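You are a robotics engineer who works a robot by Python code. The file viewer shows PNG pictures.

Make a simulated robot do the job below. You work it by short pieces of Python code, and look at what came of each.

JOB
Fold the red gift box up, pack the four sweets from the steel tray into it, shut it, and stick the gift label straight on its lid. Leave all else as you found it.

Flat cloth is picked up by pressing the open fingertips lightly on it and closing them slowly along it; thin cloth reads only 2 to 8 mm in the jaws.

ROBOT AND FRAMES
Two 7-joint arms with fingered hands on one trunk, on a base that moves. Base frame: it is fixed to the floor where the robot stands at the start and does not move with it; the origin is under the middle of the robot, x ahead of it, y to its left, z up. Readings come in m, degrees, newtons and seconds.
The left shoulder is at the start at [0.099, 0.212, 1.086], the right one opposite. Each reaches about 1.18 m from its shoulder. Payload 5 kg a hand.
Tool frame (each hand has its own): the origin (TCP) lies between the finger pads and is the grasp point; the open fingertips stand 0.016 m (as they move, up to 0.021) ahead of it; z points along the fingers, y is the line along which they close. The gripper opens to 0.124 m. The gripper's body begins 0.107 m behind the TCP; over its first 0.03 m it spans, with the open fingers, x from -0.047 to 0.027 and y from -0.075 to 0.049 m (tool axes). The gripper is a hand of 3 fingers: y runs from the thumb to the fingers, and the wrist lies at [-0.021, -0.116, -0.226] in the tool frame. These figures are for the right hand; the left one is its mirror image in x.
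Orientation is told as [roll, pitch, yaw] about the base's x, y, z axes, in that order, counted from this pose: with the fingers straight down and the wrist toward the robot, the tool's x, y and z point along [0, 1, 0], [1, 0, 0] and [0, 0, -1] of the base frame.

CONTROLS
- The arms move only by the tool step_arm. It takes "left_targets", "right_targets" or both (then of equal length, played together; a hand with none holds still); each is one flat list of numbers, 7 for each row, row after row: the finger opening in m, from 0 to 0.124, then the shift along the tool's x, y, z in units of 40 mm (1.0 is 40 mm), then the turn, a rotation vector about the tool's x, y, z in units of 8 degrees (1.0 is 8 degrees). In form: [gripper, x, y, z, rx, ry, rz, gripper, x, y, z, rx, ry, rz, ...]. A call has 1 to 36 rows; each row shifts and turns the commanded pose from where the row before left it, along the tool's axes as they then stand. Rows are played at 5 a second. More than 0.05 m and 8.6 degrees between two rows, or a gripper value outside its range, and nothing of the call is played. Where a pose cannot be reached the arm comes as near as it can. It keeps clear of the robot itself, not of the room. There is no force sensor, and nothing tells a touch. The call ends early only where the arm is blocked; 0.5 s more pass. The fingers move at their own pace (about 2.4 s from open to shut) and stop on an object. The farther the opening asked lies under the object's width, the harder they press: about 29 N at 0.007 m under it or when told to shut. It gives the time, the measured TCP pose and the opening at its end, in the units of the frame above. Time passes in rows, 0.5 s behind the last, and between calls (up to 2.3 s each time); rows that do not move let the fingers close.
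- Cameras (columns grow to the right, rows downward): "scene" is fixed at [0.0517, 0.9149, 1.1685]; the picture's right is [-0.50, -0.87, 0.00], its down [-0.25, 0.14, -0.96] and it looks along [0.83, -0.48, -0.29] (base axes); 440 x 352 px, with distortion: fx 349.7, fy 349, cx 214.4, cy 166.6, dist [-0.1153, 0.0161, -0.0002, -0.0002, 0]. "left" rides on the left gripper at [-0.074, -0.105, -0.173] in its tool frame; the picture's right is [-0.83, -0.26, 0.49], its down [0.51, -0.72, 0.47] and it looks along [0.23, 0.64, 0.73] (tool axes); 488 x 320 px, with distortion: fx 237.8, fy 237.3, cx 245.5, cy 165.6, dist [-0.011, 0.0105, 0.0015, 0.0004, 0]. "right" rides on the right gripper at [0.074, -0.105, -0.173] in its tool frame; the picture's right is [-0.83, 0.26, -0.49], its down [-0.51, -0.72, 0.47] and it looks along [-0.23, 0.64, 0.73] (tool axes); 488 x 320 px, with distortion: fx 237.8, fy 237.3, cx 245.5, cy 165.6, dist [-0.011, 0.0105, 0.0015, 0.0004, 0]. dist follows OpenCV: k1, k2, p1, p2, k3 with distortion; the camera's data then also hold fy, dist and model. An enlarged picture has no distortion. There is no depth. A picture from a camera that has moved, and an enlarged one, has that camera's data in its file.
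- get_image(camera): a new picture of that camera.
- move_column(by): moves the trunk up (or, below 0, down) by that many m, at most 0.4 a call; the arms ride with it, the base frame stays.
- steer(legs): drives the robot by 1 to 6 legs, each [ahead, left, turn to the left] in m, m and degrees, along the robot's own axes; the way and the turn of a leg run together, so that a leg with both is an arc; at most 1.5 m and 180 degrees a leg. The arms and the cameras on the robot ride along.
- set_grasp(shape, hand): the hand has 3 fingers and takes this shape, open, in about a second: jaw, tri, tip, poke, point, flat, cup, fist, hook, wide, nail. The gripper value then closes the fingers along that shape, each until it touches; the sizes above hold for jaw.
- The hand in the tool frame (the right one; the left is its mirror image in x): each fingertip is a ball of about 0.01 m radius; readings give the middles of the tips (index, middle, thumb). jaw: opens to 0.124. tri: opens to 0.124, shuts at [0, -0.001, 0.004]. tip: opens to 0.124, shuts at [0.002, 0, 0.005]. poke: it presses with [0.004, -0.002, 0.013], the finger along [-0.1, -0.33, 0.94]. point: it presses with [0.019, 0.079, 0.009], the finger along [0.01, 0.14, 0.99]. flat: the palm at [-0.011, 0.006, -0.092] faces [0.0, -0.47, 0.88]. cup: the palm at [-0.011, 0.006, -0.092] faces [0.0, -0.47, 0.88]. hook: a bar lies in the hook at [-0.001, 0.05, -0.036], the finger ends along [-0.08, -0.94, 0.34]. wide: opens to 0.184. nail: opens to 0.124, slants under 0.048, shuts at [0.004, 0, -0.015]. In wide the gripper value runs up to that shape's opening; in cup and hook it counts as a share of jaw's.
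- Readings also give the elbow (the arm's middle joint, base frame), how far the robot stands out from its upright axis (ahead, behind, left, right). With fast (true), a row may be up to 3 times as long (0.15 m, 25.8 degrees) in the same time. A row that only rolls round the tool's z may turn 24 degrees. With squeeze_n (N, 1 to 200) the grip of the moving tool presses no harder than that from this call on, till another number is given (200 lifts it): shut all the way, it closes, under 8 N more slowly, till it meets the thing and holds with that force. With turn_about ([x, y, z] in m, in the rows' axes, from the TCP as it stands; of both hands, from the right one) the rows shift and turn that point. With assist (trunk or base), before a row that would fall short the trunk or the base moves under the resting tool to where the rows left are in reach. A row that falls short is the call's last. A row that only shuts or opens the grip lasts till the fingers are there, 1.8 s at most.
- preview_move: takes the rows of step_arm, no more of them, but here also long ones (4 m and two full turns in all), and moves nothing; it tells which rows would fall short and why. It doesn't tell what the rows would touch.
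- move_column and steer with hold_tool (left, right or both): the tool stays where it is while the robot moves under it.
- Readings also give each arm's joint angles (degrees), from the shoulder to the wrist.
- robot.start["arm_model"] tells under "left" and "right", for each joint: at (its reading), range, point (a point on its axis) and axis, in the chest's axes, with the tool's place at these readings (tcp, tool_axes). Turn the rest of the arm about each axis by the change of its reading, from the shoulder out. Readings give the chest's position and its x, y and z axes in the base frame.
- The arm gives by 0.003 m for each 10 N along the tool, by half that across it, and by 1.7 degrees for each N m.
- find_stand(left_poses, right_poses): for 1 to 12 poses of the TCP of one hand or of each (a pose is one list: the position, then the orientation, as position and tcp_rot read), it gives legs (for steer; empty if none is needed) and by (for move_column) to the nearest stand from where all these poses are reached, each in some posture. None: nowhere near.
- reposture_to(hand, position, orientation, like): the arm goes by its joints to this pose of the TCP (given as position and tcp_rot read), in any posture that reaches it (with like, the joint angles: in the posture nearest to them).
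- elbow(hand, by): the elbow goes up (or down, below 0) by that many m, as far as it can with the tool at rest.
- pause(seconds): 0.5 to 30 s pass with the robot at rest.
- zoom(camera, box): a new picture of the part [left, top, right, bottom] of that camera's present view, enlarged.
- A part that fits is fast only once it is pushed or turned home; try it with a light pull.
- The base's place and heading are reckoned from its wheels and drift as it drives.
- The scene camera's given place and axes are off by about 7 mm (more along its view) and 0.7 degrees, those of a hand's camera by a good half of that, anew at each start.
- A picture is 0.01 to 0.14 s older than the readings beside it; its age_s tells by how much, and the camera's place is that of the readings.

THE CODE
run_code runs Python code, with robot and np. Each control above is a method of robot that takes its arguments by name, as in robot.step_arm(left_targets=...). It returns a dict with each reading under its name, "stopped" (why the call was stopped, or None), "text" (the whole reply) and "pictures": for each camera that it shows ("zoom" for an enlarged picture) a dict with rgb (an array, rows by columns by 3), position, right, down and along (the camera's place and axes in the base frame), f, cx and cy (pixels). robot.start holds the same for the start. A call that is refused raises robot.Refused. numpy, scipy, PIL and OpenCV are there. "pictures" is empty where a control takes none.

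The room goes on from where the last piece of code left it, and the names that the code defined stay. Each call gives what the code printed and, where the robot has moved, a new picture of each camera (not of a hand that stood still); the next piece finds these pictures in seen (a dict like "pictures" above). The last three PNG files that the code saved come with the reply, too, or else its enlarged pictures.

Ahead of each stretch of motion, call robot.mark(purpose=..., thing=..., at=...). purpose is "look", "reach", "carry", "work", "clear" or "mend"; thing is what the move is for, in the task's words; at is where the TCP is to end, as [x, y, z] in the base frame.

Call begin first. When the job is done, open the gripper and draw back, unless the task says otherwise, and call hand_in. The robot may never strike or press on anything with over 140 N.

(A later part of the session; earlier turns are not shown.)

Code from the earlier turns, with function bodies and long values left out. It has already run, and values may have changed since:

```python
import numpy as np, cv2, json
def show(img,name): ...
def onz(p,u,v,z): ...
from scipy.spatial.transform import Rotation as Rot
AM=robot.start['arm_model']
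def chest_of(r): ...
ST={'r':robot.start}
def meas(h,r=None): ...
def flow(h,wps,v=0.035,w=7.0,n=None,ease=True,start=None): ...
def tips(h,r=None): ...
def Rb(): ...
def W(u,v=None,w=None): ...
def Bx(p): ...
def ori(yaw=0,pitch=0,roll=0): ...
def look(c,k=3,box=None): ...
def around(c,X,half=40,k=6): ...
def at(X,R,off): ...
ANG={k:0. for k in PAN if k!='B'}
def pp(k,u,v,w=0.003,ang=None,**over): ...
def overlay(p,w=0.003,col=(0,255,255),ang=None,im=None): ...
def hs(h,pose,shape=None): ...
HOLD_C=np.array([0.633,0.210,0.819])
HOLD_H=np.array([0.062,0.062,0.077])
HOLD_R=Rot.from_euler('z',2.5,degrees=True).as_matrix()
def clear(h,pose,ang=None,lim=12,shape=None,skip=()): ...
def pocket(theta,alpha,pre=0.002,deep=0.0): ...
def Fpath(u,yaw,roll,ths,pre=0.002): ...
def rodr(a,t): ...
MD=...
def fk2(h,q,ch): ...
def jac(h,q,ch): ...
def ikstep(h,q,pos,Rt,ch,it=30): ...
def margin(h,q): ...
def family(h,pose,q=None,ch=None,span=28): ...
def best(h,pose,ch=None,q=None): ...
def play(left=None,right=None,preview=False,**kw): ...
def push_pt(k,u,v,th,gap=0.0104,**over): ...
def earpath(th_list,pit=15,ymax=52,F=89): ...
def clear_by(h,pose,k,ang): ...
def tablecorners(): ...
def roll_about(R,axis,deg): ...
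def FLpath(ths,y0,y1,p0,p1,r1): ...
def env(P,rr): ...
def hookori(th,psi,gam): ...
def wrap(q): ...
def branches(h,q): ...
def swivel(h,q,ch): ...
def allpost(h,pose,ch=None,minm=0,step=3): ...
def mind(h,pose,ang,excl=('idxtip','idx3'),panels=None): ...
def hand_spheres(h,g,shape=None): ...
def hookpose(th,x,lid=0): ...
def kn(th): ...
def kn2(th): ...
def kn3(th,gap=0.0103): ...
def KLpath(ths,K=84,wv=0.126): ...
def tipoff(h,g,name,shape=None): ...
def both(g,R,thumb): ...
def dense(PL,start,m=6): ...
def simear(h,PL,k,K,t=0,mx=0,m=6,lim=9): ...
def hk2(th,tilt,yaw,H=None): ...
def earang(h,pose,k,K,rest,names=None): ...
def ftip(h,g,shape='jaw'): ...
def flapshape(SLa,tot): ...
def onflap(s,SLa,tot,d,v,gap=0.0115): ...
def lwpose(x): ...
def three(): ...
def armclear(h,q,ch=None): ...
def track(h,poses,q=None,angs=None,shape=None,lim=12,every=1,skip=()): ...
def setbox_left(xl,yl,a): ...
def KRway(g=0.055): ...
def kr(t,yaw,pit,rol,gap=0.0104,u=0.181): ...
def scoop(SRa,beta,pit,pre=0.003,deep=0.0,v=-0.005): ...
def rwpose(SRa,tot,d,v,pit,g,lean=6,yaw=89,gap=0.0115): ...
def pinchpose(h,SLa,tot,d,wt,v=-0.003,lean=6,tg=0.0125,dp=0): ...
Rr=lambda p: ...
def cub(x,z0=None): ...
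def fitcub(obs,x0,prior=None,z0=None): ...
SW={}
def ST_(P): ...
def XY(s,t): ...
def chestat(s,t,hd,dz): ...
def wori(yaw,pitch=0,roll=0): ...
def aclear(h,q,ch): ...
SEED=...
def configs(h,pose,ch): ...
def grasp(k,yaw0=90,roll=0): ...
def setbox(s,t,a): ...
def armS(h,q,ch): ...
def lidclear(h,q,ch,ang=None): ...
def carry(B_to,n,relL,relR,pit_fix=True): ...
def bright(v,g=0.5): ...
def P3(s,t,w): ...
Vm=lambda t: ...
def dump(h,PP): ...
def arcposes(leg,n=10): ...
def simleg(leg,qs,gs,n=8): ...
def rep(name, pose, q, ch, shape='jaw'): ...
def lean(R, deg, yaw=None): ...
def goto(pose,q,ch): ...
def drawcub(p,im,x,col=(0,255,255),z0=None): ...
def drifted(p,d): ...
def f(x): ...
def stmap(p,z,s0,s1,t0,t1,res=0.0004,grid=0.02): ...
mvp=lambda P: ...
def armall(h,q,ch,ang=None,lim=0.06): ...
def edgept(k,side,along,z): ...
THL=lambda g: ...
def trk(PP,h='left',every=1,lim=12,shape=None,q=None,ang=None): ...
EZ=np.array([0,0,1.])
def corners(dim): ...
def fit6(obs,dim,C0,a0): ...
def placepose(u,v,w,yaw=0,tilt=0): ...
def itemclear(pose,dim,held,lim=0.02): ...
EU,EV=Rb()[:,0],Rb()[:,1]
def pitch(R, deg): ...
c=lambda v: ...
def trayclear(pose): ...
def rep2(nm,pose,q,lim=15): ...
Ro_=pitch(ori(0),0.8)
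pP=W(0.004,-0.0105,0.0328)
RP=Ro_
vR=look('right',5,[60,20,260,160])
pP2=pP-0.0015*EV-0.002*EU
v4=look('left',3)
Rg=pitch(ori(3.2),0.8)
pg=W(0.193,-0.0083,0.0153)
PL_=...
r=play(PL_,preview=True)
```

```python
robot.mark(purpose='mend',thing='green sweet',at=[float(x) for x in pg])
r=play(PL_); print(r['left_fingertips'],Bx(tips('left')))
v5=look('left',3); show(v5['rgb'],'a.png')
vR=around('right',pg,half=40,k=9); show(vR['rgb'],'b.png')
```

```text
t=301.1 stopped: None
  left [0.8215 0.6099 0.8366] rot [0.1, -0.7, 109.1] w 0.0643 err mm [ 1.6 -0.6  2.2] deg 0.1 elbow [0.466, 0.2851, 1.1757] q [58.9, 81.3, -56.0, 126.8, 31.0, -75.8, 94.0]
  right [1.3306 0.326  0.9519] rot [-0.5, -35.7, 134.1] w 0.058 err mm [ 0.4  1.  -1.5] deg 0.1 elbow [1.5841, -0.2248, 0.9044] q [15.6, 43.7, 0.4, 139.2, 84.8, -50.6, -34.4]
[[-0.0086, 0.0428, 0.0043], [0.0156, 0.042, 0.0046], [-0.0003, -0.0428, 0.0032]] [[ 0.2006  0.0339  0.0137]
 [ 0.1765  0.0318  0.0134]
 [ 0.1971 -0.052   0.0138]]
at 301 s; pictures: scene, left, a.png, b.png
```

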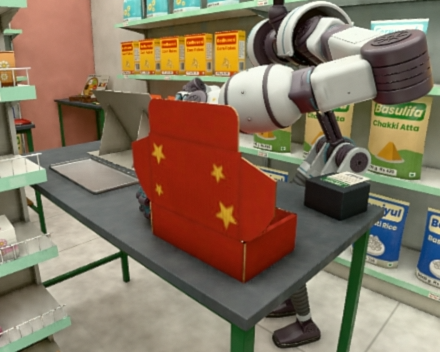

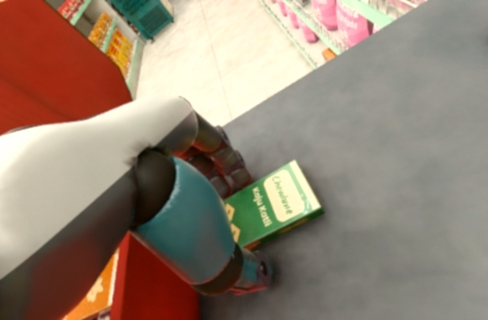

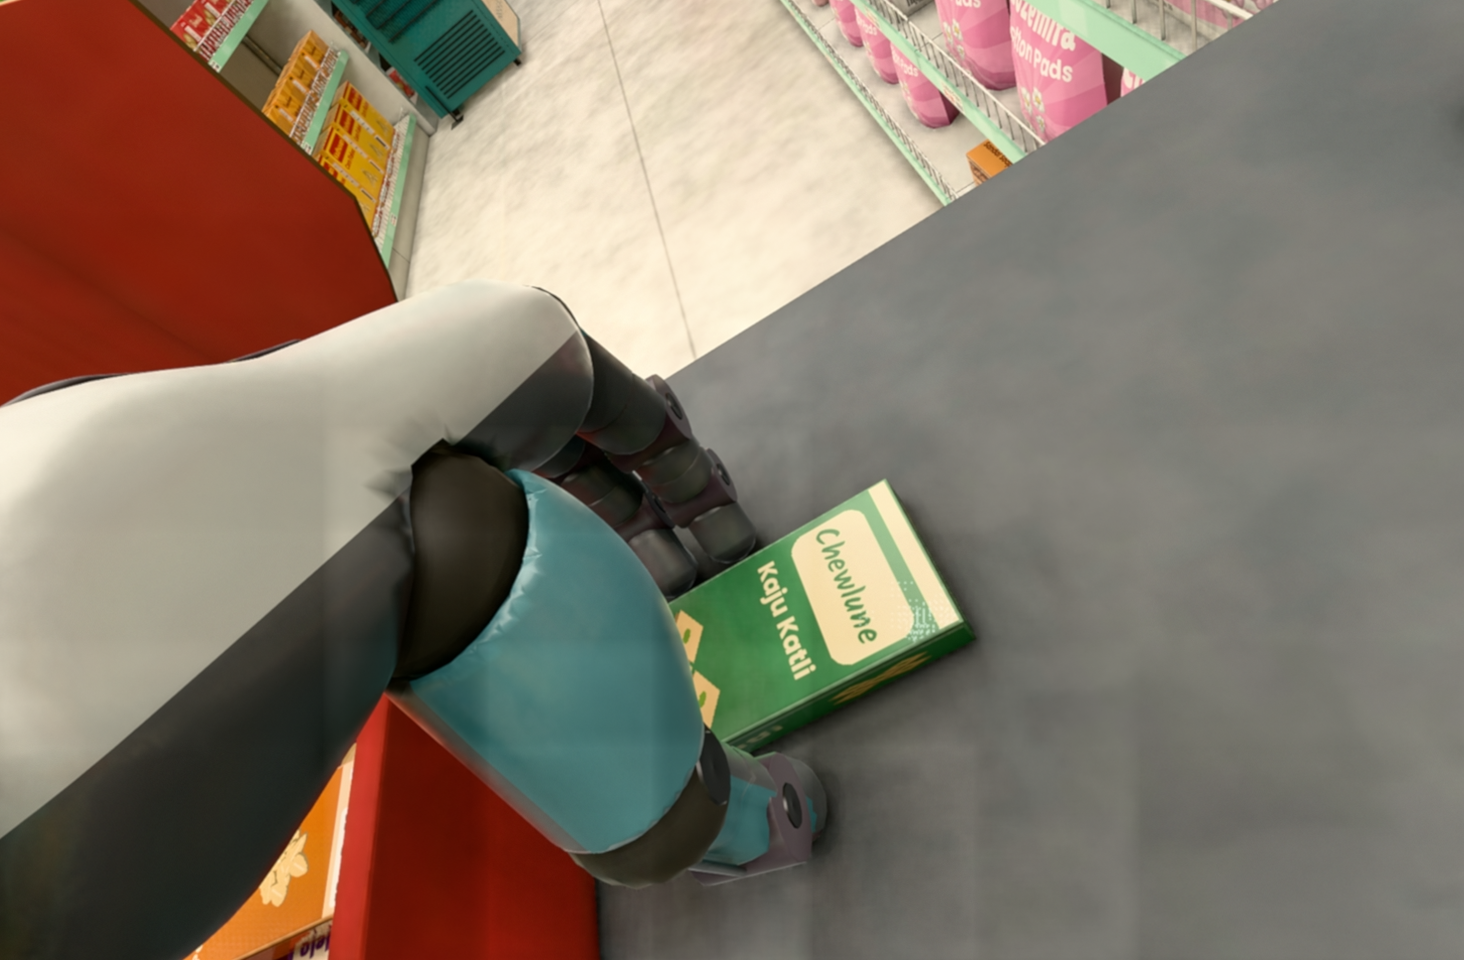

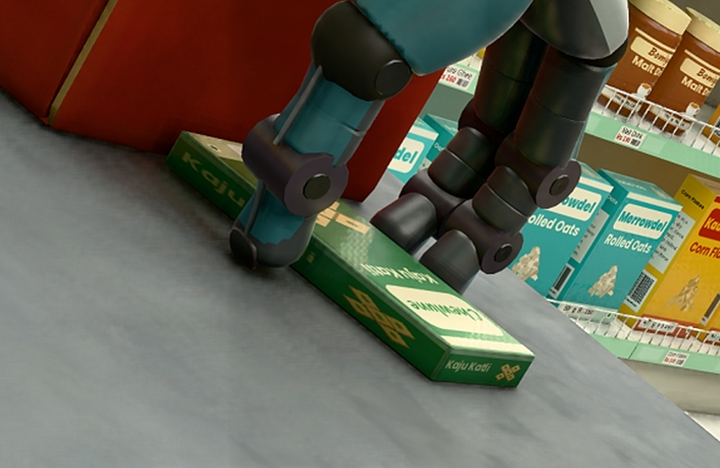

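```python
r=play([(pg+0.001*EV,Rg,0.056),(pg+0.001*EV,Rg,0.037)],squeeze_n=10); print(r['left_fingertips'],r['left_width'])
assert 0.04<r['left_width']<0.053
HELD=(np.array([0.0035,-0.002,0.0175]),ori(0).T@Rb())
pP=W(0.003,-0.013,0.0428); RP=Ro_
PL_=flow('left',[(pg+0.012*EZ+0.004*EU,None,0.037,0.01),(W(0.207,-0.02,0.06),None,0.037,0.028),(W(0.2,-0.026,0.112),None,0.037),(W(0.15,-0.026,0.128),RP,0.037),(W(0.07,-0.022,0.128),None,0.037),(W(0.015,-0.016,0.108),None,0.037),(pP+0.02*EZ,RP,0.037),(pP+0.005*EZ,RP,0.037,0.014),(pP,RP,0.037,0.006)],v=0.036)
trk([(p[0],p[1],0.048) for p in PL_],lim=12); print([itemclear(p,SW['green'][3:],HELD,0.015) for p in PL_]); r=play(PL_,preview=True)
```

```text
t=302.4 stopped: None
  left [0.8211 0.6113 0.8364] rot [0.0, -0.6, 109.1] w 0.0493 err mm [ 1.5 -0.1  2. ] deg 0.2 elbow [0.466, 0.2851, 1.1757] q [58.9, 81.3, -55.9, 126.7, 31.2, -75.7, 93.9]
  right [1.3306 0.3258 0.9519] rot [-0.4, -35.7, 134.1] w 0.058 err mm [ 0.4  0.8 -1.5] deg 0.1 elbow [1.5841, -0.2248, 0.9044] q [15.7, 43.7, 0.4, 139.2, 84.8, -50.6, -34.4]
[[-0.0082, 0.0338, 0.0048], [0.0156, 0.0343, 0.0039], [0.0, -0.0337, 0.0029]] 0.0493
0 [0.367 0.405 0.018] 0.048  [ 59  81 -56 127  31 -76  94] 17 arm {} {'table': (4, 'idxtip')}
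1 [0.372 0.404 0.03 ] 0.048  [ 60  81 -55 127  32 -77  93] 16 arm {} {}
2 [0.381 0.394 0.056] 0.048  [ 61  81 -54 130  34 -80  93] 14 arm {} {}
3 [0.378 0.39  0.092] 0.048  [ 64  83 -52 132  38 -82  92] 12 arm {} {}
4 [0.368 0.386 0.117] 0.048  [ 65  86 -51 134  41 -82  90] 10 arm {} {}
5 [0.331 0.386 0.128] 0.048  [ 63  94 -51 134  43 -73  89] 9 arm {} {}
6 [0.296 0.387 0.128] 0.048  [ 62 100 -53 134  44 -66  89] 9 arm {} {}
7 [0.26  0.388 0.128] 0.048  [ 62 105 -56 134  44 -60  89] 10 arm {} {}
8 [0.225 0.39  0.126] 0.048  [ 61 110 -59 133  44 -53  88] 11 arm {} {}
9 [0.192 0.393 0.111] 0.048  [ 61 112 -63 131  41 -47  89] 12 arm {} {}
10 [0.179 0.396 0.08 ] 0.048  [ 61 111 -67 129  36 -45  91] 14 arm {} {}
11 [0.177 0.397 0.055] 0.048  [ 60 109 -70 128  33 -45  94] 16 arm {} {}
12 [0.177 0.397 0.045] 0.048  [ 60 108 -70 127  31 -45  95] 16 arm {} {'F': (10, 'th2')}
13 [0.177 0.397 0.043] 0.048  [ 60 108 -71 127  31 -45  95] 16 arm {} {'F': (9, 'th2')}
[{'SR': -1, 'IR': 4, 'B': -1}, {'SR': -1, 'IR': 8, 'B': 10}, {'SR': 8}, {'SR': 5, 'IR': 14, 'PR': 8}, {}, {}, {}, {}, {}, {}, {}, {}, {}, {}]
14 rows; every row is in reach
left fingertips at the last pose, as now bent (base frame): [[0.639, 0.589, 0.857], [0.615, 0.584, 0.858], [0.649, 0.522, 0.859]]
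at 302 s; pictures: scene, left
```

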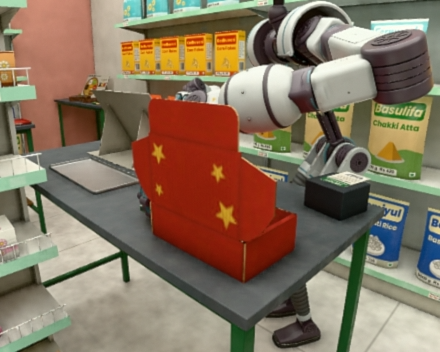

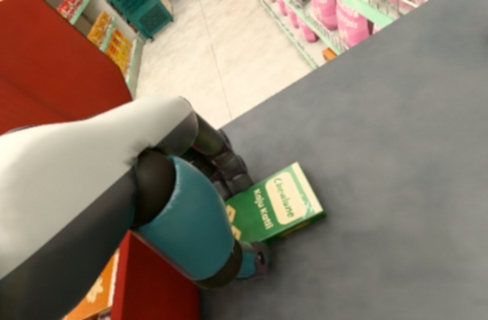

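```python
PL_=flow('left',[(pg+0.012*EZ+0.006*EU,None,0.037,0.01),(W(0.213,-0.02,0.06),None,0.037,0.028),(W(0.205,-0.026,0.114),None,0.037),(W(0.15,-0.026,0.129),RP,0.037),(W(0.07,-0.022,0.128),None,0.037),(W(0.015,-0.016,0.108),None,0.037),(pP+0.02*EZ,RP,0.037),(pP+0.005*EZ,RP,0.037,0.014),(pP,RP,0.037,0.006)],v=0.036)
robot.mark(purpose='carry',thing='green sweet',at=[float(x) for x in pP])
r=play(PL_); print(r['left_fingertips'],r['left_width'],Bx(meas('left')[0]))
v4=look('left',3); show(overlay(v4),'a.png')
```

```text
t=305.7 stopped: None
  left [0.6398 0.555  0.8641] rot [-0.2, -0.9, 105.9] w 0.0494 err mm [1.4 1.  2.2] deg 0.2 elbow [0.4269, 0.156, 1.3512] q [62.5, 108.6, -71.3, 127.8, 32.0, -44.9, 93.7]
  right [1.3307 0.3259 0.9518] rot [-0.4, -35.7, 134.1] w 0.058 err mm [ 0.5  0.9 -1.6] deg 0.1 elbow [1.5848, -0.2221, 0.9] q [16.2, 44.0, 0.6, 139.7, 84.8, -50.7, -33.7]
[[-0.0082, 0.0338, 0.0048], [0.0156, 0.0343, 0.0039], [0.0, -0.0337, 0.0029]] 0.0494 [ 0.0046 -0.0124  0.045 ]
at 306 s; pictures: scene, left, a.png
```

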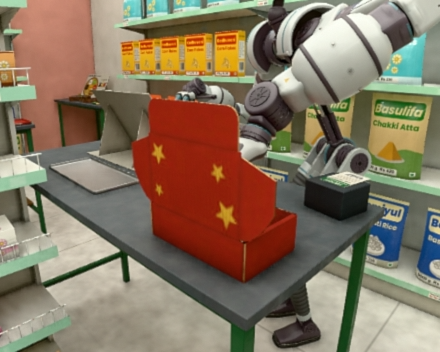

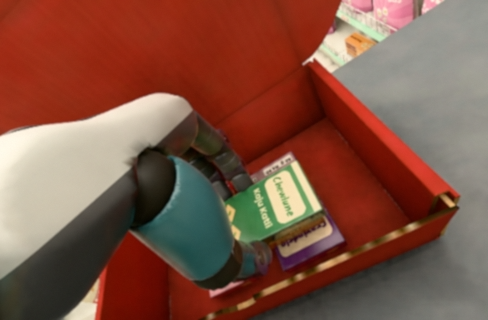

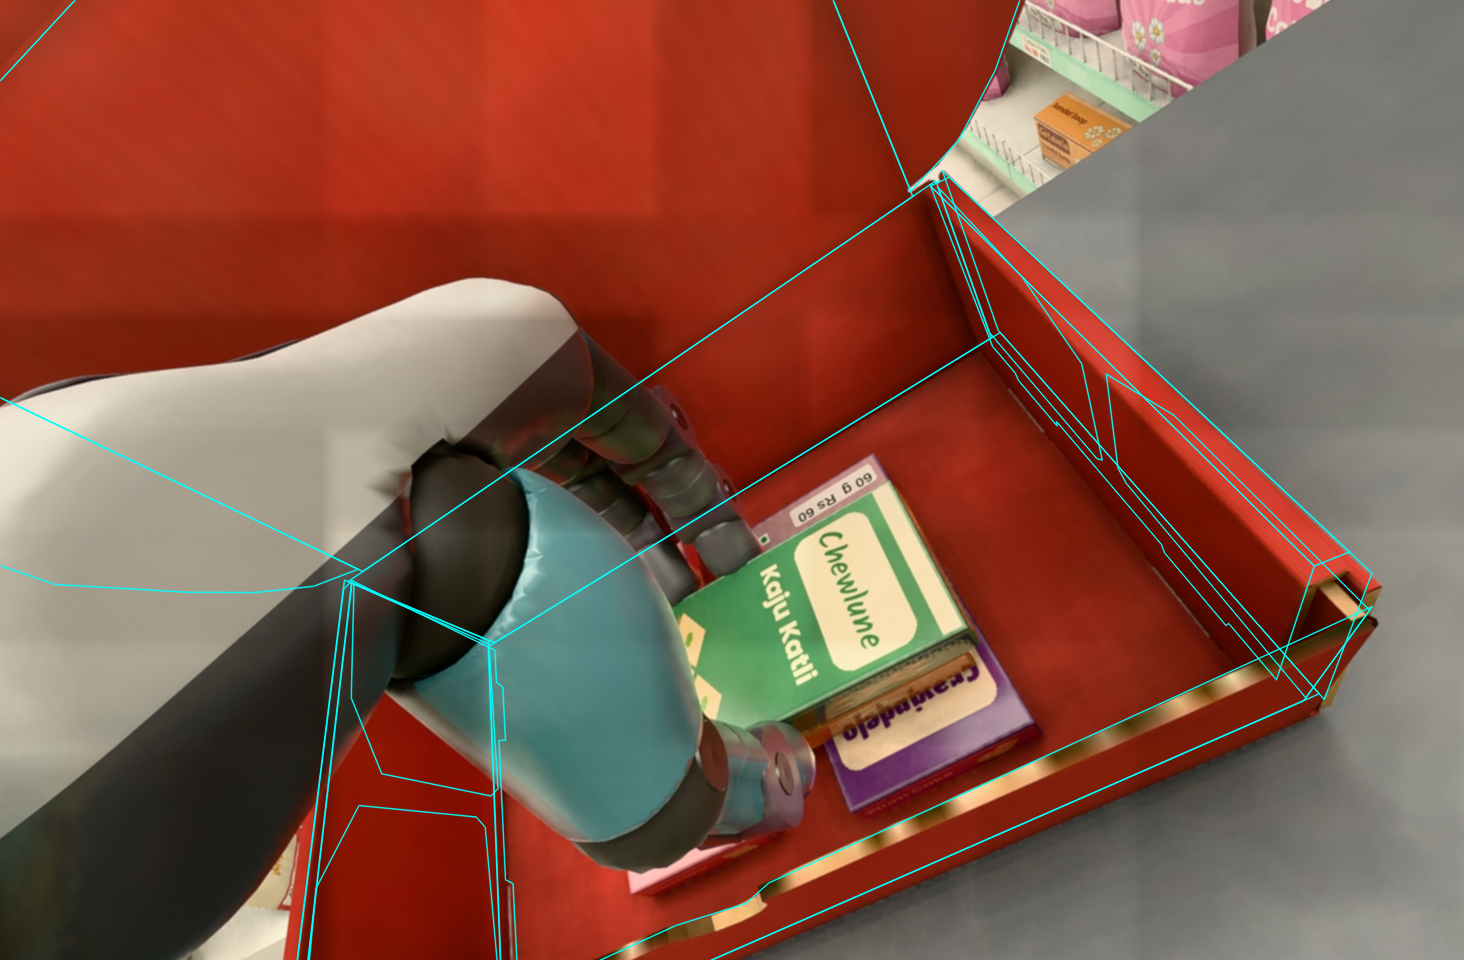

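```python
r=play([(pP,RP,0.059)]); print(r['left_fingertips'])
for h in('left','right'): print(h,[np.round(j['range']).tolist() for j in AM[h]['joints']] if 'joints' in AM[h] else AM[h].keys())
print(HOLD_C,HOLD_H,HOLD_R)
v4=look('left',3); show(v4['rgb'],'a.png')
```

```text
t=306.9 stopped: None
  left [0.6398 0.554  0.862 ] rot [-0.2, -0.8, 105.9] w 0.0577 err mm [1.4 0.  0.1] deg 0.2 elbow [0.4272, 0.1557, 1.3509] q [62.5, 108.5, -71.4, 127.8, 32.0, -45.0, 93.7]
  right [1.3305 0.3262 0.9519] rot [-0.4, -35.6, 134.1] w 0.058 err mm [ 0.3  1.2 -1.5] deg 0.0 elbow [1.5848, -0.2221, 0.9] q [16.2, 44.0, 0.6, 139.7, 84.8, -50.7, -33.7]
[[-0.0081, 0.0372, 0.0046], [0.0157, 0.0396, 0.0053], [0.0001, -0.0384, 0.0033]]
left dict_keys(['at', 'range', 'point', 'axis', 'slides', 'tcp', 'tool_axes'])
right dict_keys(['at', 'range', 'point', 'axis', 'slides', 'tcp', 'tool_axes'])
[0.633 0.21  0.819] [0.062 0.062 0.077] [[ 0.999  -0.0436  0.    ]
 [ 0.0436  0.999   0.    ]
 [ 0.      0.      1.    ]]
at 307 s; pictures: scene, left, a.png
```

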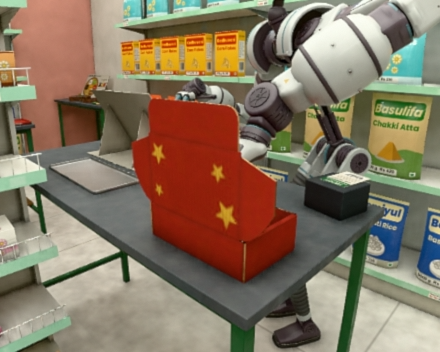

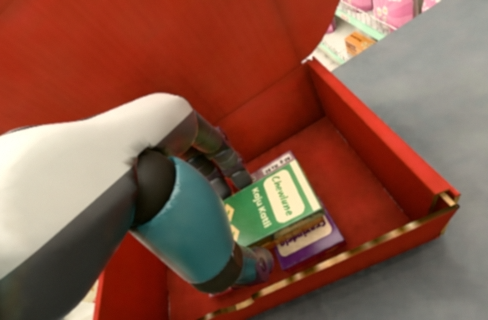

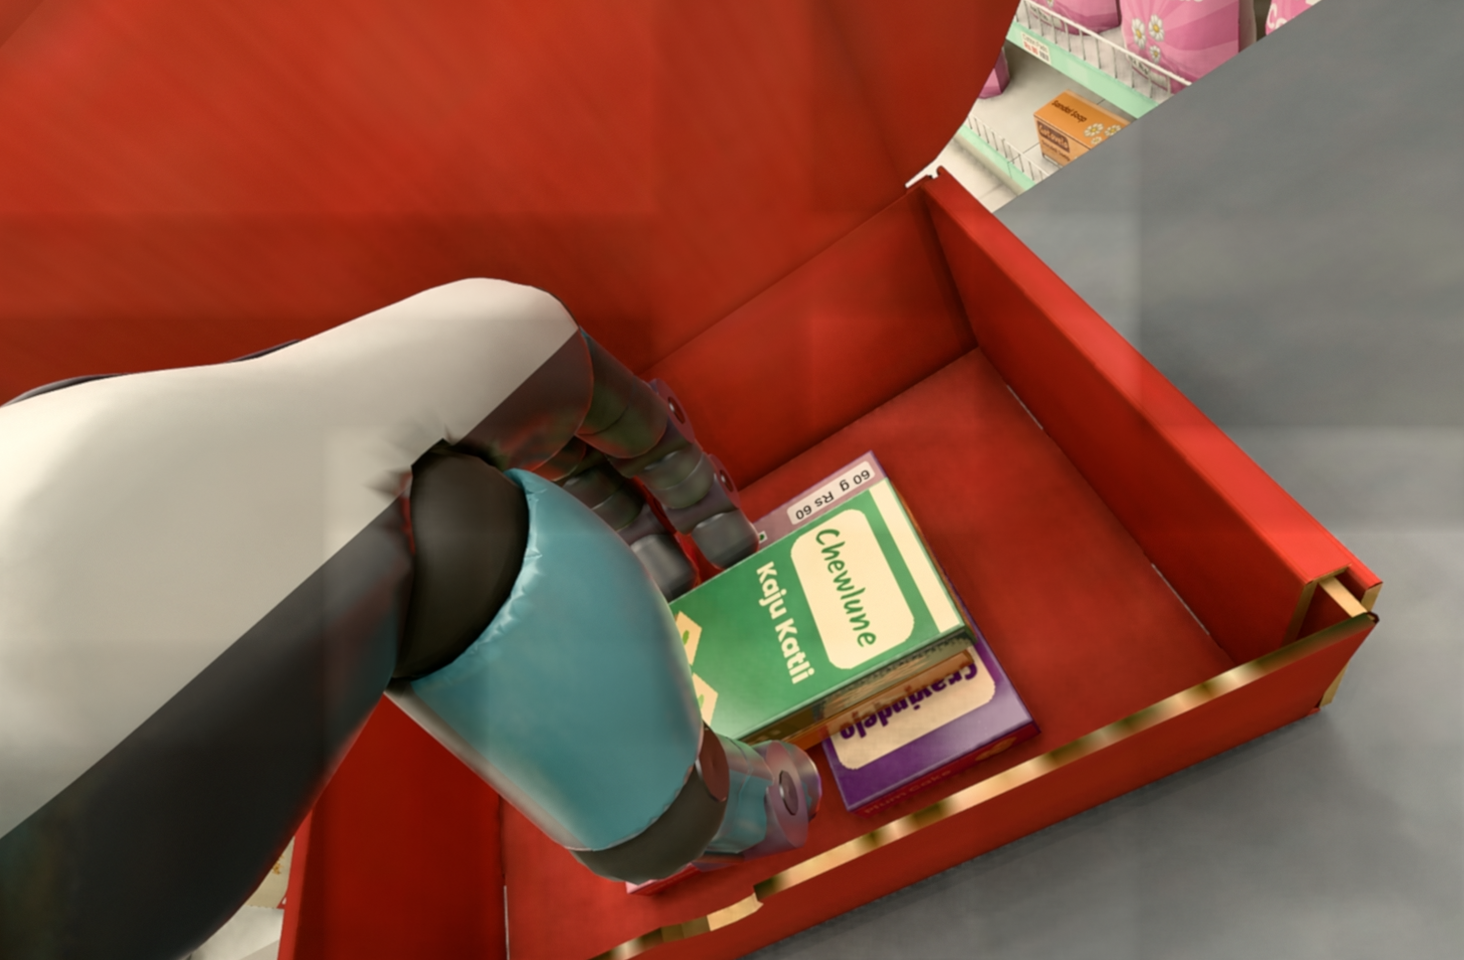

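```python
print(MD['left'][3].T,MD['right'][3].T)
ANG['K']=91.5; ANG['Lid']=-2.5
def tedge(T,Lid=None,u=0): 
    return pp('T',u,0.370,0.0015,**({'T':T} if Lid is None else {'T':T,'Lid':Lid}))
print(tedge(0),tedge(100),pp('Lid',0,0.152),pp('Lid',0,0.301))
GRV=np.array([0.002,0,0.0045+0.0055])
def t1(T,Lid,pit,yaw=0,u=0,g=0.0): 
    R=ori(yaw,pit); return (*at(W(tedge(T,Lid,u)),R,GRV),g)
ch=chest_of(ST['r'])
for yaw,u in((0,0),(-12,0)):
  for p0,p1 in((15,40),(25,50)):
    q=np.array(ST['r']['left_joint angles']); print('yaw',yaw,'pitch',p0,p1)
    q=rep2(' up',(W(0,-0.02,0.15),ori(yaw,0),0.04),q)
    for T,L in((0,-2.5),(5,3),(40,1),(70,0),(102,0)):
        pose=t1(T,L,p0+(p1-p0)*T/102,yaw,u); q,ok=goto(pose,q,ch)
        print('  ',T,ok,np.round(q).astype(int),margin('left',q),'elb',np.round(Bx(fk2('left',q,ch)[2][3]),2),clear('left',pose,{'T':T,'Lid':L},lim=6))
```

```text
[[ -66.  -23. -147.    2. -164. -115. -172.]
 [ 170.  147.  147.  144.  164.  115.  172.]] [[ -66.  -23. -147.    2. -164. -115. -172.]
 [ 170.  147.  147.  144.  164.  115.  172.]]
[0.     0.0798 0.2964] [0.     0.0087 0.2181] [0.     0.0745 0.0785] [0.     0.0771 0.2275]
yaw 0 pitch 15 40
 up True [ 63 118 -61 132  50 -45  82] 12 sw 120 {} {}
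   0 True [ 65 120 -48 126  54 -47  77] (np.float64(18.346488008749716), 4) elb [-0.31 -0.4   0.61] {'T': (-1, 'midtip')}
   5 True [ 68 123 -51 130  50 -47  80] (np.float64(13.952475604521482), 4) elb [-0.32 -0.43  0.62] {'T': (-1, 'idxtip')}
   40 True [ 76 124 -62 138  29 -49  94] (np.float64(5.693771557805491), 4) elb [-0.33 -0.46  0.59] {'T': (-1, 'midtip')}
   70 True [ 82 123 -75 143   9 -54 104] (np.float64(1.2050518434013497), 4) elb [-0.35 -0.46  0.56] {'T': (-1, 'idxtip')}
   102 True [ 86 119 -89 143 -13 -61 114] (np.float64(0.7260982816595742), 4) elb [-0.35 -0.44  0.53] {'T': (-2, 'idxtip')}
yaw 0 pitch 25 50
 up True [ 63 118 -61 132  50 -45  82] 12 sw 120 {} {}
   0 True [ 72 120 -56 131  34 -48  89] (np.float64(13.440544615700617), 4) elb [-0.33 -0.42  0.59] {'T': (-1, 'midtip')}
   5 True [ 75 122 -59 135  30 -49  92] (np.float64(9.273982738643184), 4) elb [-0.33 -0.44  0.59] {'T': (-1, 'idxtip')}
   40 True [ 82 123 -72 142   9 -53 104] (np.float64(2.3842445241770918), 4) elb [-0.34 -0.46  0.57] {'T': (-1, 'midtip')}
   70 True [ 85 121 -85 144 -11 -60 113] (np.float64(-0.4571304850074682), 4) elb [-0.35 -0.46  0.54] {'T': (-1, 'idxtip')}
   102 True [ 86 116 -97 143 -30 -69 122] (np.float64(1.0894674755663232), 4) elb [-0.35 -0.43  0.51] {'T': (-1, 'idxtip')}
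yaw -12 pitch 15 40
 up True [ 58 121 -60 130  53 -32  71] 14 sw 125 {} {}
   0 True [ 60 126 -49 123  59 -29  66] (np.float64(20.931541155517237), 4) elb [-0.3  -0.42  0.65] {'T': (-2, 'idxtip')}
   5 True [ 65 127 -53 127  54 -29  70] (np.float64(16.622926374887825), 4) elb [-0.31 -0.44  0.65] {'T': (-2, 'idxtip')}
   40 True [ 82 126 -68 135  32 -33  82] (np.float64(8.859452273347813), 4) elb [-0.34 -0.48  0.58] {'T': (-2, 'idxtip')}
   70 True [ 95 126 -85 139  11 -36  91] (np.float64(4.763690565720111), 4) elb [-0.36 -0.51  0.52] {'T': (-1, 'idxtip')}
   102 True [ 109  126 -104  139  -12  -38  100] (np.float64(4.504397571031859), 4) elb [-0.37 -0.52  0.45] {'T': (-3, 'midtip')}
yaw -12 pitch 25 50
 up True [ 58 121 -60 130  53 -32  71] 14 sw 125 {} {}
   0 True [ 74 123 -60 128  36 -31  79] (np.float64(16.490349786434535), 4) elb [-0.33 -0.44  0.59] {'T': (-2, 'idxtip')}
   5 True [ 79 125 -64 132  32 -32  82] (np.float64(12.429685015450275), 4) elb [-0.34 -0.47  0.59] {'T': (-2, 'idxtip')}
   40 True [ 94 126 -81 138  11 -35  92] (np.float64(6.005547831970603), 4) elb [-0.36 -0.51  0.53] {'T': (-1, 'idxtip')}
   70 True [107 127 -98 141 -10 -37 100] (np.float64(3.4475137841740207), 4) elb [-0.37 -0.53  0.46] {'T': (-1, 'idxtip')}
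   102 True [ 121  128 -117  139  -32  -38  108] (np.float64(5.0227242887985994), 4) elb [-0.37 -0.54  0.39] {'T': (-2, 'midtip')}
at 307 s; pictures: none, as the robot has not moved
```

```python
LA=92.3  # label long axis, world
def flipR(h,az,tilt=0):
    # fingers point along az (world deg), tilted down by tilt; thumb on top
    z=np.array([np.cos(np.radians(az))*np.cos(np.radians(tilt)),np.sin(np.radians(az))*np.cos(np.radians(tilt)),-np.sin(np.radians(tilt))])
    x=np.array([np.sin(np.radians(az)),-np.cos(np.radians(az)),0]); y=np.cross(z,x); return np.array([x,y,z]).T
print(flipR('left',90))
LP=np.array([0.6377,0.138,0.895])
def postures(h,pose,ch,minm=8):
    out=[]
    for sd in SEED[h]+[[60,60,0,90,0,30,0],[30,40,-20,100,-90,-50,60],[30,40,-20,100,90,-50,-60]]:
        F=family(h,pose,sd,ch,span=40)
        if F: break
    for q in F[::2]:
        for b in branches(h,q):
            m=margin(h,b)[0]
            if m>minm and np.linalg.norm(fk2(h,b,ch)[0]-pose[0])<0.005: out.append((round(swivel(h,b,ch)),round(m),np.round(b).astype(int).tolist()))
    out.sort(); res=[]; seen=set()
    for o in out:
        key=(o[0]//30,o[2][5]>0)
        if key not in seen and -10<o[0]<110: seen.add(key); res.append(o)
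    return res
for h in('left','right'):
  for (s_,t_,hd_,dz) in [(0.245,-0.417,102,0),(0.245,-0.417,102,0.12),(0.33,-0.45,110,0.0),(0.33,-0.45,110,0.1),(0.15,-0.48,100,0.1)]:
    ch=chestat(s_,t_,hd_,dz); pose=(LP,flipR(h,LA),0); Pj=fk2(h,SEED[h][0],ch)[2]; wr=LP+pose[1]@np.array([0.021 if h=='left' else -0.021,-0.116,-0.226])
    print(h,(s_,t_,hd_,dz),'dist %.3f'%np.linalg.norm(wr-Pj[1]),'wrist st',np.round(ST_(wr),2),'sh',np.round(ST_(Pj[1]),2))
    for o in postures(h,pose,ch): print('     ',o)
```

```text
[[ 1.  0.  0.]
 [-0. -0.  1.]
 [ 0. -1. -0.]]
left (0.245, -0.417, 102, 0) dist 0.261 wrist st [ 0.04 -0.23] sh [ 0.04 -0.34]
left (0.245, -0.417, 102, 0.12) dist 0.382 wrist st [ 0.04 -0.23] sh [ 0.04 -0.36]
left (0.33, -0.45, 110, 0.0) dist 0.301 wrist st [ 0.04 -0.23] sh [ 0.11 -0.4 ]
left (0.33, -0.45, 110, 0.1) dist 0.395 wrist st [ 0.04 -0.23] sh [ 0.11 -0.42]
left (0.15, -0.48, 100, 0.1) dist 0.397 wrist st [ 0.04 -0.23] sh [-0.06 -0.41]
right (0.245, -0.417, 102, 0) dist 0.537 wrist st [-0.   -0.22] sh [ 0.46 -0.36]
      (-4, 10, [25, -9, -74, 118, -59, -105, -124])
      (-4, 10, [25, -9, -74, 118, 121, 105, 56])
right (0.245, -0.417, 102, 0.12) dist 0.606 wrist st [-0.   -0.22] sh [ 0.46 -0.38]
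      (-3, 19, [17, -4, -72, 107, -55, -94, -112])
      (-3, 19, [17, -4, -72, 107, 125, 94, 68])
      (6, 14, [25, -2, -77, 107, -49, -101, -107])
      (6, 14, [25, -2, -77, 107, 131, 101, 73])
right (0.33, -0.45, 110, 0.0) dist 0.603 wrist st [-0.   -0.22] sh [ 0.53 -0.36]
right (0.33, -0.45, 110, 0.1) dist 0.656 wrist st [-0.   -0.22] sh [ 0.54 -0.38]
      (-8, 9, [20, -14, -64, 98, -59, -94, -112])
      (-8, 9, [20, -14, -64, 98, 121, 94, 68])
      (2, 12, [26, -11, -69, 98, -52, -100, -108])
      (2, 12, [26, -11, -69, 98, 128, 100, 72])
right (0.15, -0.48, 100, 0.1) dist 0.549 wrist st [-0.   -0.22] sh [ 0.37 -0.45]
      (-8, 23, [14, 0, -58, 116, -52, -84, -124])
      (-8, 23, [14, 0, -58, 116, 128, 84, 56])
      (2, 24, [21, 3, -64, 116, -48, -91, -118])
      (2, 24, [21, 3, -64, 116, 132, 91, 62])
      (30, 8, [43, 10, -83, 116, -31, -107, -100])
      (30, 8, [43, 10, -83, 116, 149, 107, 80])
      (107, 9, [101, -11, -132, 116, -147, 106, 150])
      (107, 9, [101, -11, -132, 116, 33, -106, -30])
at 307 s; pictures: none, as the robot has not moved
```

```python
def unflipR(az,tilt): return wori(az-90,90-tilt)
LB=W(0,-0.049,0.118)
def best(h,pose,ch):
    o=postures(h,pose,ch,minm=3); o=[x for x in o if 0<x[0]<100]
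    return max(o,key=lambda x:x[1]) if o else None
import itertools
for (s_,t_,hd_,dz) in [(0.245,-0.417,102,0),(0.245,-0.47,102,0.1),(0.33,-0.45,110,0.1),(0.4,-0.42,120,0.0),(0.12,-0.45,95,0.0),(0.05,-0.45,85,0.0),(-0.05,-0.42,75,0.0)]:
    ch=chestat(s_,t_,hd_,dz); print((s_,t_,hd_,dz))
    for h in('left','right'):
        for nm,R in(('flip25',flipR(h,LA,25)),('unflip22',unflipR(LA,22))):
            wr=LP+R@np.array([0.021 if h=='left' else -0.021,-0.116,-0.226]); Pj=fk2(h,SEED[h][0],ch)[2]
            print('   ',h,nm,'d %.2f'%np.linalg.norm(wr-Pj[1]),best(h,(LP,R,0),ch))
```

```text
(0.245, -0.417, 102, 0)
    left flip25 d 0.23 None
    left unflip22 d 0.39 (26, 5, [-25, 2, 7, 139, -31, 21, 39])
    right flip25 d 0.51 (96, 12, [112, -11, -108, 121, -120, 100, 144])
    right unflip22 d 0.58 (1, 26, [26, 3, -80, 112, -104, -85, 72])
(0.245, -0.47, 102, 0.1)
    left flip25 d 0.36 None
    left unflip22 d 0.51 (31, 22, [-19, 15, -2, 122, 11, 23, -1])
    right flip25 d 0.58 (93, 17, [97, -6, -114, 111, -132, 94, 134])
    right unflip22 d 0.66 (4, 26, [22, 3, -73, 97, -102, -82, 87])
(0.33, -0.45, 110, 0.1)
    left flip25 d 0.37 None
    left unflip22 d 0.52 (30, 24, [-16, 8, 9, 120, -34, 29, 48])
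    right flip25 d 0.62 (92, 13, [96, -10, -112, 104, -128, 95, 138])
    right unflip22 d 0.70 (5, 20, [25, -3, -74, 89, -101, -91, 86])
(0.4, -0.42, 120, 0.0)
    left flip25 d 0.32 None
    left unflip22 d 0.45 (13, 13, [-3, -5, 23, 131, -73, 48, 93])
    right flip25 d 0.61 (90, 10, [107, -9, -103, 106, -118, 105, 144])
    right unflip22 d 0.67 (2, 14, [31, -9, -71, 96, -105, -95, 72])
(0.12, -0.45, 95, 0.0)
    left flip25 d 0.27 None
    left unflip22 d 0.40 (4, 6, [-16, 21, -20, 138, -117, -28, 115])
    right flip25 d 0.45 (99, 13, [114, -1, -112, 131, -125, 96, 138])
    right unflip22 d 0.51 (2, 22, [23, 14, -73, 122, -99, -73, 76])
(0.05, -0.45, 85, 0.0)
    left flip25 d 0.28 None
    left unflip22 d 0.40 (3, 6, [-8, 29, -34, 138, -105, -51, 97])
    right flip25 d 0.43 (91, 10, [108, 3, -109, 134, -132, 99, 125])
    right unflip22 d 0.49 (2, 19, [21, 18, -70, 125, -98, -61, 80])
(-0.05, -0.42, 75, 0.0)
    left flip25 d 0.31 None
    left unflip22 d 0.42 (31, 9, [36, 40, -84, 135, -93, -102, 81])
    right flip25 d 0.38 (66, 4, [85, 15, -95, 140, -149, 110, 96])
    right unflip22 d 0.45 (5, 13, [17, 26, -64, 131, -96, -48, 86])
at 307 s; pictures: none, as the robot has not moved
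```

```python
def flap_pt(h,D,L,d,r_=0.105,gap=0.0102):
    k='DR' if h=='right' else 'DL'; sg=1 if h=='right' else -1
    return pp(k,sg*(0.1175+d),0.152+r_,-gap,**{k:D,'Lid':L})
def flapR(h,yaw,pit,ln):
    sg=1 if h=='right' else -1
    return roll_about(ori(sg*yaw,pit),[0,1,0],sg*ln)
print(np.round(Rb().T@flapR('right',0,0,15),2))
KEY=[(0,-2.5,0.056),(20,2,0.054),(45,2,0.049),(70,1,0.044),(97,1,0.039),(97,20,0.039),(97,40,0.039),(96,58,0.039)]
def flap_pose(h,D,L,d,att,g=0.09,r_=0.105):
    R=flapR(h,*att); return (*at(W(flap_pt(h,D,L,d,r_)),R,tipoff(h,g,'idxtip')),g)
for k in KEY: print(k,np.round(flap_pt('right',*k),4))
res=[]
for att in itertools.product((-20,0,20,35),(0,10,20),(10,20,30)):
    worst={}
    for D,L,d in KEY:
        m=mind('right',flap_pose('right',D,L,d,att),{'DR':D,'Lid':L,'T':66},excl=('idxtip',),panels=['DR','Lid','T','SR','PR','IR','F','K'])
        for k,v in m.items():
            if v<worst.get(k,(1,))[0]: worst[k]=(v,D,L)
    res.append((att,{k:(round(v[0]*1000),v[1],v[2]) for k,v in worst.items() if v[0]<0.012}))
for x in res: print(x)
```

```text
[[-0.97  0.   -0.26]
 [-0.    1.   -0.  ]
 [ 0.26 -0.   -0.97]]
(0, -2.5, 0.056) [0.1735 0.0896 0.1832]
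(20, 2, 0.054) [0.1728 0.0621 0.1829]
(45, 2, 0.049) [0.1615 0.0428 0.1817]
(70, 1, 0.044) [0.145  0.0331 0.1818]
(97, 1, 0.039) [0.1258 0.0297 0.1816]
(97, 20, 0.039) [ 0.1258 -0.0015  0.1614]
(97, 40, 0.039) [ 0.1258 -0.0252  0.1304]
(96, 58, 0.039) [ 0.1266 -0.0363  0.0972]
((-20, 0, 10), {'DR': (1, 97, 40), 'Lid': (3, 97, 40), 'T': (8, 97, 40)})
((-20, 0, 20), {'DR': (2, 0, -2.5), 'Lid': (11, 96, 58), 'SR': (10, 96, 58), 'PR': (10, 96, 58)})
((-20, 0, 30), {'DR': (0, 0, -2.5), 'SR': (6, 96, 58), 'PR': (7, 96, 58)})
((-20, 10, 10), {'DR': (-1, 96, 58), 'Lid': (0, 96, 58), 'T': (5, 97, 20)})
((-20, 10, 20), {'DR': (0, 0, -2.5), 'Lid': (9, 96, 58), 'SR': (10, 96, 58), 'PR': (10, 96, 58)})
((-20, 10, 30), {'DR': (0, 0, -2.5), 'SR': (6, 96, 58), 'PR': (7, 96, 58)})
((-20, 20, 10), {'DR': (-4, 96, 58), 'Lid': (-4, 96, 58), 'T': (1, 97, 20)})
((-20, 20, 20), {'DR': (-3, 0, -2.5), 'Lid': (6, 96, 58), 'T': (11, 97, 40), 'SR': (10, 96, 58), 'PR': (10, 96, 58)})
((-20, 20, 30), {'DR': (-3, 0, -2.5), 'SR': (6, 96, 58), 'PR': (7, 96, 58)})
((0, 0, 10), {'DR': (0, 97, 40), 'Lid': (2, 97, 40), 'T': (8, 97, 20)})
((0, 0, 20), {'DR': (2, 97, 40), 'Lid': (10, 96, 58), 'SR': (11, 96, 58), 'PR': (11, 96, 58)})
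((0, 0, 30), {'DR': (2, 0, -2.5), 'SR': (7, 96, 58), 'PR': (8, 96, 58)})
((0, 10, 10), {'DR': (0, 0, -2.5), 'Lid': (2, 96, 58), 'T': (8, 97, 20)})
((0, 10, 20), {'DR': (0, 0, -2.5), 'Lid': (11, 96, 58), 'SR': (11, 96, 58), 'PR': (11, 96, 58)})
((0, 10, 30), {'DR': (0, 0, -2.5), 'SR': (7, 96, 58), 'PR': (8, 96, 58)})
((0, 20, 10), {'DR': (-3, 0, -2.5), 'Lid': (3, 96, 58), 'T': (8, 97, 40)})
((0, 20, 20), {'DR': (-3, 0, -2.5), 'Lid': (11, 96, 58), 'SR': (11, 96, 58), 'PR': (11, 96, 58)})
((0, 20, 30), {'DR': (-3, 0, -2.5), 'SR': (7, 96, 58), 'PR': (8, 96, 58)})
((20, 0, 10), {'DR': (-1, 96, 58), 'Lid': (1, 97, 40), 'T': (7, 97, 20)})
((20, 0, 20), {'DR': (1, 97, 40), 'Lid': (8, 96, 58), 'SR': (10, 96, 58), 'PR': (10, 96, 58)})
((20, 0, 30), {'DR': (2, 0, -2.5), 'SR': (6, 96, 58), 'PR': (7, 96, 58)})
((20, 10, 10), {'DR': (0, 96, 58), 'Lid': (3, 96, 58), 'T': (10, 97, 20)})
((20, 10, 20), {'DR': (0, 0, -2.5), 'Lid': (12, 96, 58), 'SR': (10, 96, 58), 'PR': (10, 96, 58)})
((20, 10, 30), {'DR': (0, 0, -2.5), 'SR': (6, 96, 58), 'PR': (7, 96, 58)})
((20, 20, 10), {'DR': (-3, 0, -2.5), 'Lid': (7, 96, 58)})
((20, 20, 20), {'DR': (-3, 0, -2.5), 'SR': (10, 96, 58), 'PR': (10, 96, 58)})
((20, 20, 30), {'DR': (-3, 0, -2.5), 'SR': (6, 96, 58), 'PR': (7, 96, 58)})
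((35, 0, 10), {'DR': (-2, 96, 58), 'Lid': (0, 96, 58), 'T': (6, 97, 20), 'SR': (11, 96, 58), 'PR': (11, 96, 58)})
((35, 0, 20), {'DR': (1, 96, 58), 'Lid': (8, 96, 58), 'SR': (8, 96, 58), 'PR': (8, 96, 58)})
((35, 0, 30), {'DR': (2, 0, -2.5), 'SR': (5, 96, 58), 'PR': (5, 96, 58)})
((35, 10, 10), {'DR': (0, 96, 58), 'Lid': (5, 96, 58), 'T': (11, 97, 20), 'SR': (11, 96, 58), 'PR': (11, 96, 58)})
((35, 10, 20), {'DR': (0, 0, -2.5), 'SR': (8, 96, 58), 'PR': (8, 96, 58)})
((35, 10, 30), {'DR': (0, 0, -2.5), 'SR': (5, 96, 58), 'PR': (5, 96, 58)})
((35, 20, 10), {'DR': (-3, 0, -2.5), 'Lid': (10, 96, 58), 'SR': (11, 96, 58), 'PR': (11, 96, 58)})
((35, 20, 20), {'DR': (-3, 0, -2.5), 'SR': (8, 96, 58), 'PR': (8, 96, 58)})
((35, 20, 30), {'DR': (-3, 0, -2.5), 'SR': (5, 96, 58), 'PR': (5, 96, 58)})
at 307 s; pictures: none, as the robot has not moved
```

```python
ATT=(-5,3,16)
def tuck_pt(T,L,l,u=0.0,gap=0.0107): return pp('T',u,0.301+l,-gap,T=T,Lid=L)
def lid_pt(L,l,u=0.0,gap=0.012): return pp('Lid',u,0.301-l,-gap,Lid=L)
def thumbpose(h,X,pit,g,yaw=0): R=ori(yaw,pit); return (*at(W(X),R,tipoff(h,g,'thtip')),g)
def fingpose(h,X,pit,g,yaw=0): R=ori(yaw,pit); return (*at(W(X),R,ftip(h,g)),g)
def gotoh(h,pose,q,ch,n=10):
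    p0,R0,_,_=fk2(h,q,ch)
    for p_ in dense([pose],(p0,R0,pose[2]),n): q,ok=ikstep(h,q,p_[0],p_[1],ch,30)
    return q,ok
def legto(s_,t_,hd):
    x0,y0,hd0=ST['r']['robot x, y, heading']; d=XY(s_,t_)-[x0,y0]; h=np.radians(hd0); d=np.array([[np.cos(h),np.sin(h)],[-np.sin(h),np.cos(h)]])@d
    th=np.radians(hd-hd0); V_=np.array([[np.sin(th),-(1-np.cos(th))],[1-np.cos(th),np.sin(th)]])/th; return list(np.linalg.solve(V_,d))+[hd-hd0]
HOLDP=(W(0,0.02,0.325),ori(0,20),0.0)
ch0=chest_of(ST['r'])
def simall(s_,t_,hd,dz=0,verbose=True):
    qL=np.array(ST['r']['left_joint angles']); qR=np.array(ST['r']['right_joint angles'])
    qL,_=gotoh('left',(W(0,-0.025,0.14),ori(0,0),0.04),qL,ch0); qL,ok=gotoh('left',HOLDP,qL,ch0)
    x0,y0,hd0=ST['r']['robot x, y, heading']; sg=1
    for (x,y,h_) in arcposes(legto(s_,t_,hd),10):
        Rz=Rot.from_euler('z',h_-hd0,degrees=True).as_matrix(); ch=(Rz@(ch0[0]-[x0,y0,0])+[x,y,0],Rz@ch0[1]); qL,ok=ikstep('left',qL,HOLDP[0],HOLDP[1],ch,40)
        p,R,_,_=fk2('right',qR,ch); n_,Ps,rr=hs('right',(p,R,0.06)); sg=min(sg,env(Ps,rr)['sign'].min())
    print((s_,t_,hd),'right hand sign clr',round(sg*1000),'ends',np.round(ST_(p),2))
    def st(h,nm,pose,q,ang=None):
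        q,ok=gotoh(h,pose,q,ch); E=fk2(h,q,ch)[2][3]; print('   ',h[0],nm,'' if ok else 'NOIK',np.round(q).astype(int),int(margin(h,q)[0]),'sw',int(swivel(h,q,ch)),'elb',np.round(np.r_[ST_(E),E[2]],2),armall(h,q,ch,ang,0.07)); return q
    qL=st('left','T0',t1(0,-2.5,22),qL); qL=st('left','T102',t1(102,0,45),qL)
    for k in(KEY[0],KEY[4],KEY[-1]): qL=st('left','D%d,%d'%k[:2],flap_pose('left',*k,ATT),qL,{'Lid':k[1],'T':66,'DL':k[0],'DR':k[0]})
    for k in(KEY[0],KEY[4],KEY[-1]): qR=st('right','D%d,%d'%k[:2],flap_pose('right',*k,ATT),qR,{'Lid':k[1],'T':66,'DL':k[0],'DR':k[0]})
    A={'Lid':58,'T':100,'DL':90,'DR':90}
    qR=st('right','tuck',thumbpose('right',tuck_pt(104,58,0.042),47,0.042),qR,A)
    A['Lid']=88; qR=st('right','press',fingpose('right',lid_pt(88,0.025),30,0.06),qR,A)
    qR=st('right','lab',fingpose('right',[0,0.045,0.095],10,0.03,80),qR,A)
    qL=st('left','mid',(P3(0.0,0.12,0.17),ori(-10,40),0.04),qL,A)
    qL=st('left','pre',(LP-0.05*unflipR(LA,10)[:,2],unflipR(LA,15),0.03),qL,A)
    qL=st('left','pick',(LP,unflipR(LA,15),0.03),qL,A)
    qL=st('left','place',(W(0,-0.042,0.136),unflipR(105.9,30),0.03),qL,A)
for a in[(0.245,-0.44,102),(0.30,-0.46,108),(0.36,-0.45,115)]: simall(*a)
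```

```text
(0.245, -0.44, 102) right hand sign clr 64 ends [0.39 0.03]
    l T0  [ 89  27 -44  97  20 -83  45] 32 sw 50 elb [-0.14  0.05  1.07] {}
    l T102  [ 69  35 -48 116 -13 -70  62] 28 sw 53 elb [-0.2  -0.05  0.96] {'holder': 65}
    l D0,-2  [ 78  45 -36  94  50 -75  44] 40 sw 55 elb [-0.27 -0.05  1.05] {}
    l D97,1  [ 75  47 -37 105  47 -78  53] 36 sw 56 elb [-0.28 -0.07  1.04] {}
    l D96,58  [ 63  52 -37 114  42 -72  58] 29 sw 61 elb [-0.31 -0.13  1.01] {}
    r D0,-2  [ 76  15 -26  90  28 -87  36] 27 sw 28 elb [ 0.58 -0.01  0.96] {}
    r D97,1  [ 72  14 -28 100  25 -93  42] 22 sw 28 elb [ 0.57 -0.03  0.94] {'table': 49}
    r D96,58  [ 61  17 -30 109  21 -89  45] 25 sw 29 elb [ 0.6  -0.1   0.88] {'table': 29}
    r tuck  [ 58  11 -51 109 -34 -65  55] 33 sw 32 elb [ 0.53 -0.12  0.85] {'table': 9}
    r press  [ 57   9 -49 109 -20 -75  49] 31 sw 30 elb [ 0.52 -0.12  0.85] {'table': 8}
    r lab  [ 93  13 -57  58  92 -68 -53] 36 sw 56 elb [0.56 0.06 1.07] {}
    l mid  [ 18  87 -23 150 -22 -56  96] -5 sw 99 elb [-0.44 -0.31  1.2 ] {}
    l pre  [  -5   65  -44  137 -112  -71  123] 6 sw 113 elb [-0.39 -0.43  1.04] {}
    l pick  [   1   62  -42  135 -107  -65  123] 9 sw 92 elb [-0.37 -0.42  1.01] {}
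    l place  [ 47  29 -40 114 -47 -52  72] 29 sw 41 elb [-0.16 -0.17  0.85] {'holder': -48, 'table': 9}
(0.3, -0.46, 108) right hand sign clr 63 ends [0.39 0.02]
    l T0  [ 91  23 -44  91  22 -77  40] 37 sw 48 elb [-0.1   0.01  1.07] {}
    l T102  [ 70  31 -46 111 -10 -62  57] 33 sw 50 elb [-0.15 -0.11  0.95] {'holder': 49}
    l D0,-2  [ 83  39 -38  84  51 -73  35] 42 sw 52 elb [-0.21 -0.08  1.05] {}
    l D97,1  [ 79  41 -39  97  49 -76  44] 38 sw 53 elb [-0.23 -0.1   1.04] {}
    l D96,58  [ 68  46 -38 106  45 -71  49] 37 sw 58 elb [-0.26 -0.17  1.  ] {}
    r D0,-2  [ 75  16 -24  90  25 -88  39] 27 sw 28 elb [ 0.6  -0.    0.96] {'sign': 70}
    r D97,1  [ 72  14 -26  99  21 -93  44] 21 sw 28 elb [ 0.59 -0.02  0.94] {'table': 49}
    r D96,58  [ 60  17 -28 108  18 -90  47] 24 sw 28 elb [ 0.62 -0.09  0.88] {'table': 22}
    r tuck  [ 60  11 -50 106 -36 -69  59] 33 sw 33 elb [ 0.56 -0.09  0.86] {'table': 7}
    r press  [ 59   9 -48 105 -22 -77  52] 31 sw 31 elb [ 0.54 -0.1   0.86] {'table': 5}
    r lab  [ 93  15 -56  56  90 -66 -51] 37 sw 55 elb [0.58 0.07 1.07] {}
    l mid  [ 17  77 -12 143 -10 -42  80] 1 sw 86 elb [-0.38 -0.41  1.12] {}
    l pre  [-15 -11  22 135 -53  43  67] 9 sw 17 elb [ 0.18 -0.68  0.87] {}
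    l pick  [-10 -10  18 132 -57  39  68] 12 sw 7 elb [ 0.17 -0.65  0.84] {}
    l place  [ 45  21 -32 110 -42 -39  62] 34 sw 31 elb [-0.08 -0.23  0.83] {'holder': -52, 'table': 4}
(0.36, -0.45, 115) right hand sign clr 54 ends [0.39 0.04]
    l T0  [ 91  19 -45  88  24 -74  35] 41 sw 47 elb [-0.07 -0.02  1.07] {}
    l T102  [ 69  28 -45 109  -6 -56  51] 35 sw 47 elb [-0.11 -0.14  0.94] {'holder': 42}
    l D0,-2  [ 86  33 -41  78  54 -71  29] 43 sw 50 elb [-0.16 -0.1   1.06] {}
    l D97,1  [ 82  37 -41  92  51 -75  38] 40 sw 52 elb [-0.18 -0.13  1.04] {}
    l D96,58  [ 71  42 -41 102  48 -69  42] 42 sw 56 elb [-0.21 -0.2   1.  ] {}
    r D0,-2  [ 72  18 -21  95  21 -91  43] 23 sw 27 elb [0.63 0.03 0.95] {'sign': 34, 'table': 60}
    r D97,1  [ 69  16 -24 103  18 -96  48] 18 sw 27 elb [0.61 0.01 0.93] {'sign': 48, 'table': 38}
    r D96,58  [ 58  18 -26 112  14 -93  51] 21 sw 28 elb [ 0.64 -0.06  0.87] {'sign': 62, 'table': -3}
    r tuck  [ 61  12 -51 106 -38 -75  62] 35 sw 35 elb [ 0.58 -0.05  0.87] {'table': -11}
    r press  [ 59  10 -48 105 -25 -82  56] 32 sw 32 elb [ 0.56 -0.06  0.86] {'table': -11}
    r lab  [ 90  20 -54  63  87 -64 -44] 43 sw 55 elb [0.62 0.1  1.06] {'sign': 33}
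    l mid  [ 22  71 -12 138   4 -33  63] 6 sw 79 elb [-0.31 -0.47  1.08] {}
    l pre  [-16  11  14 132 -30  32  53] 12 sw 41 elb [ 0.09 -0.72  0.88] {}
    l pick  [ -9  12   9 129 -32  28  53] 15 sw 32 elb [ 0.08 -0.68  0.85] {}
    l place  [ 44  15 -28 108 -33 -30  50] 36 sw 24 elb [ 0.   -0.27  0.81] {'holder': -51, 'table': 3}
at 307 s; pictures: none, as the robot has not moved
```

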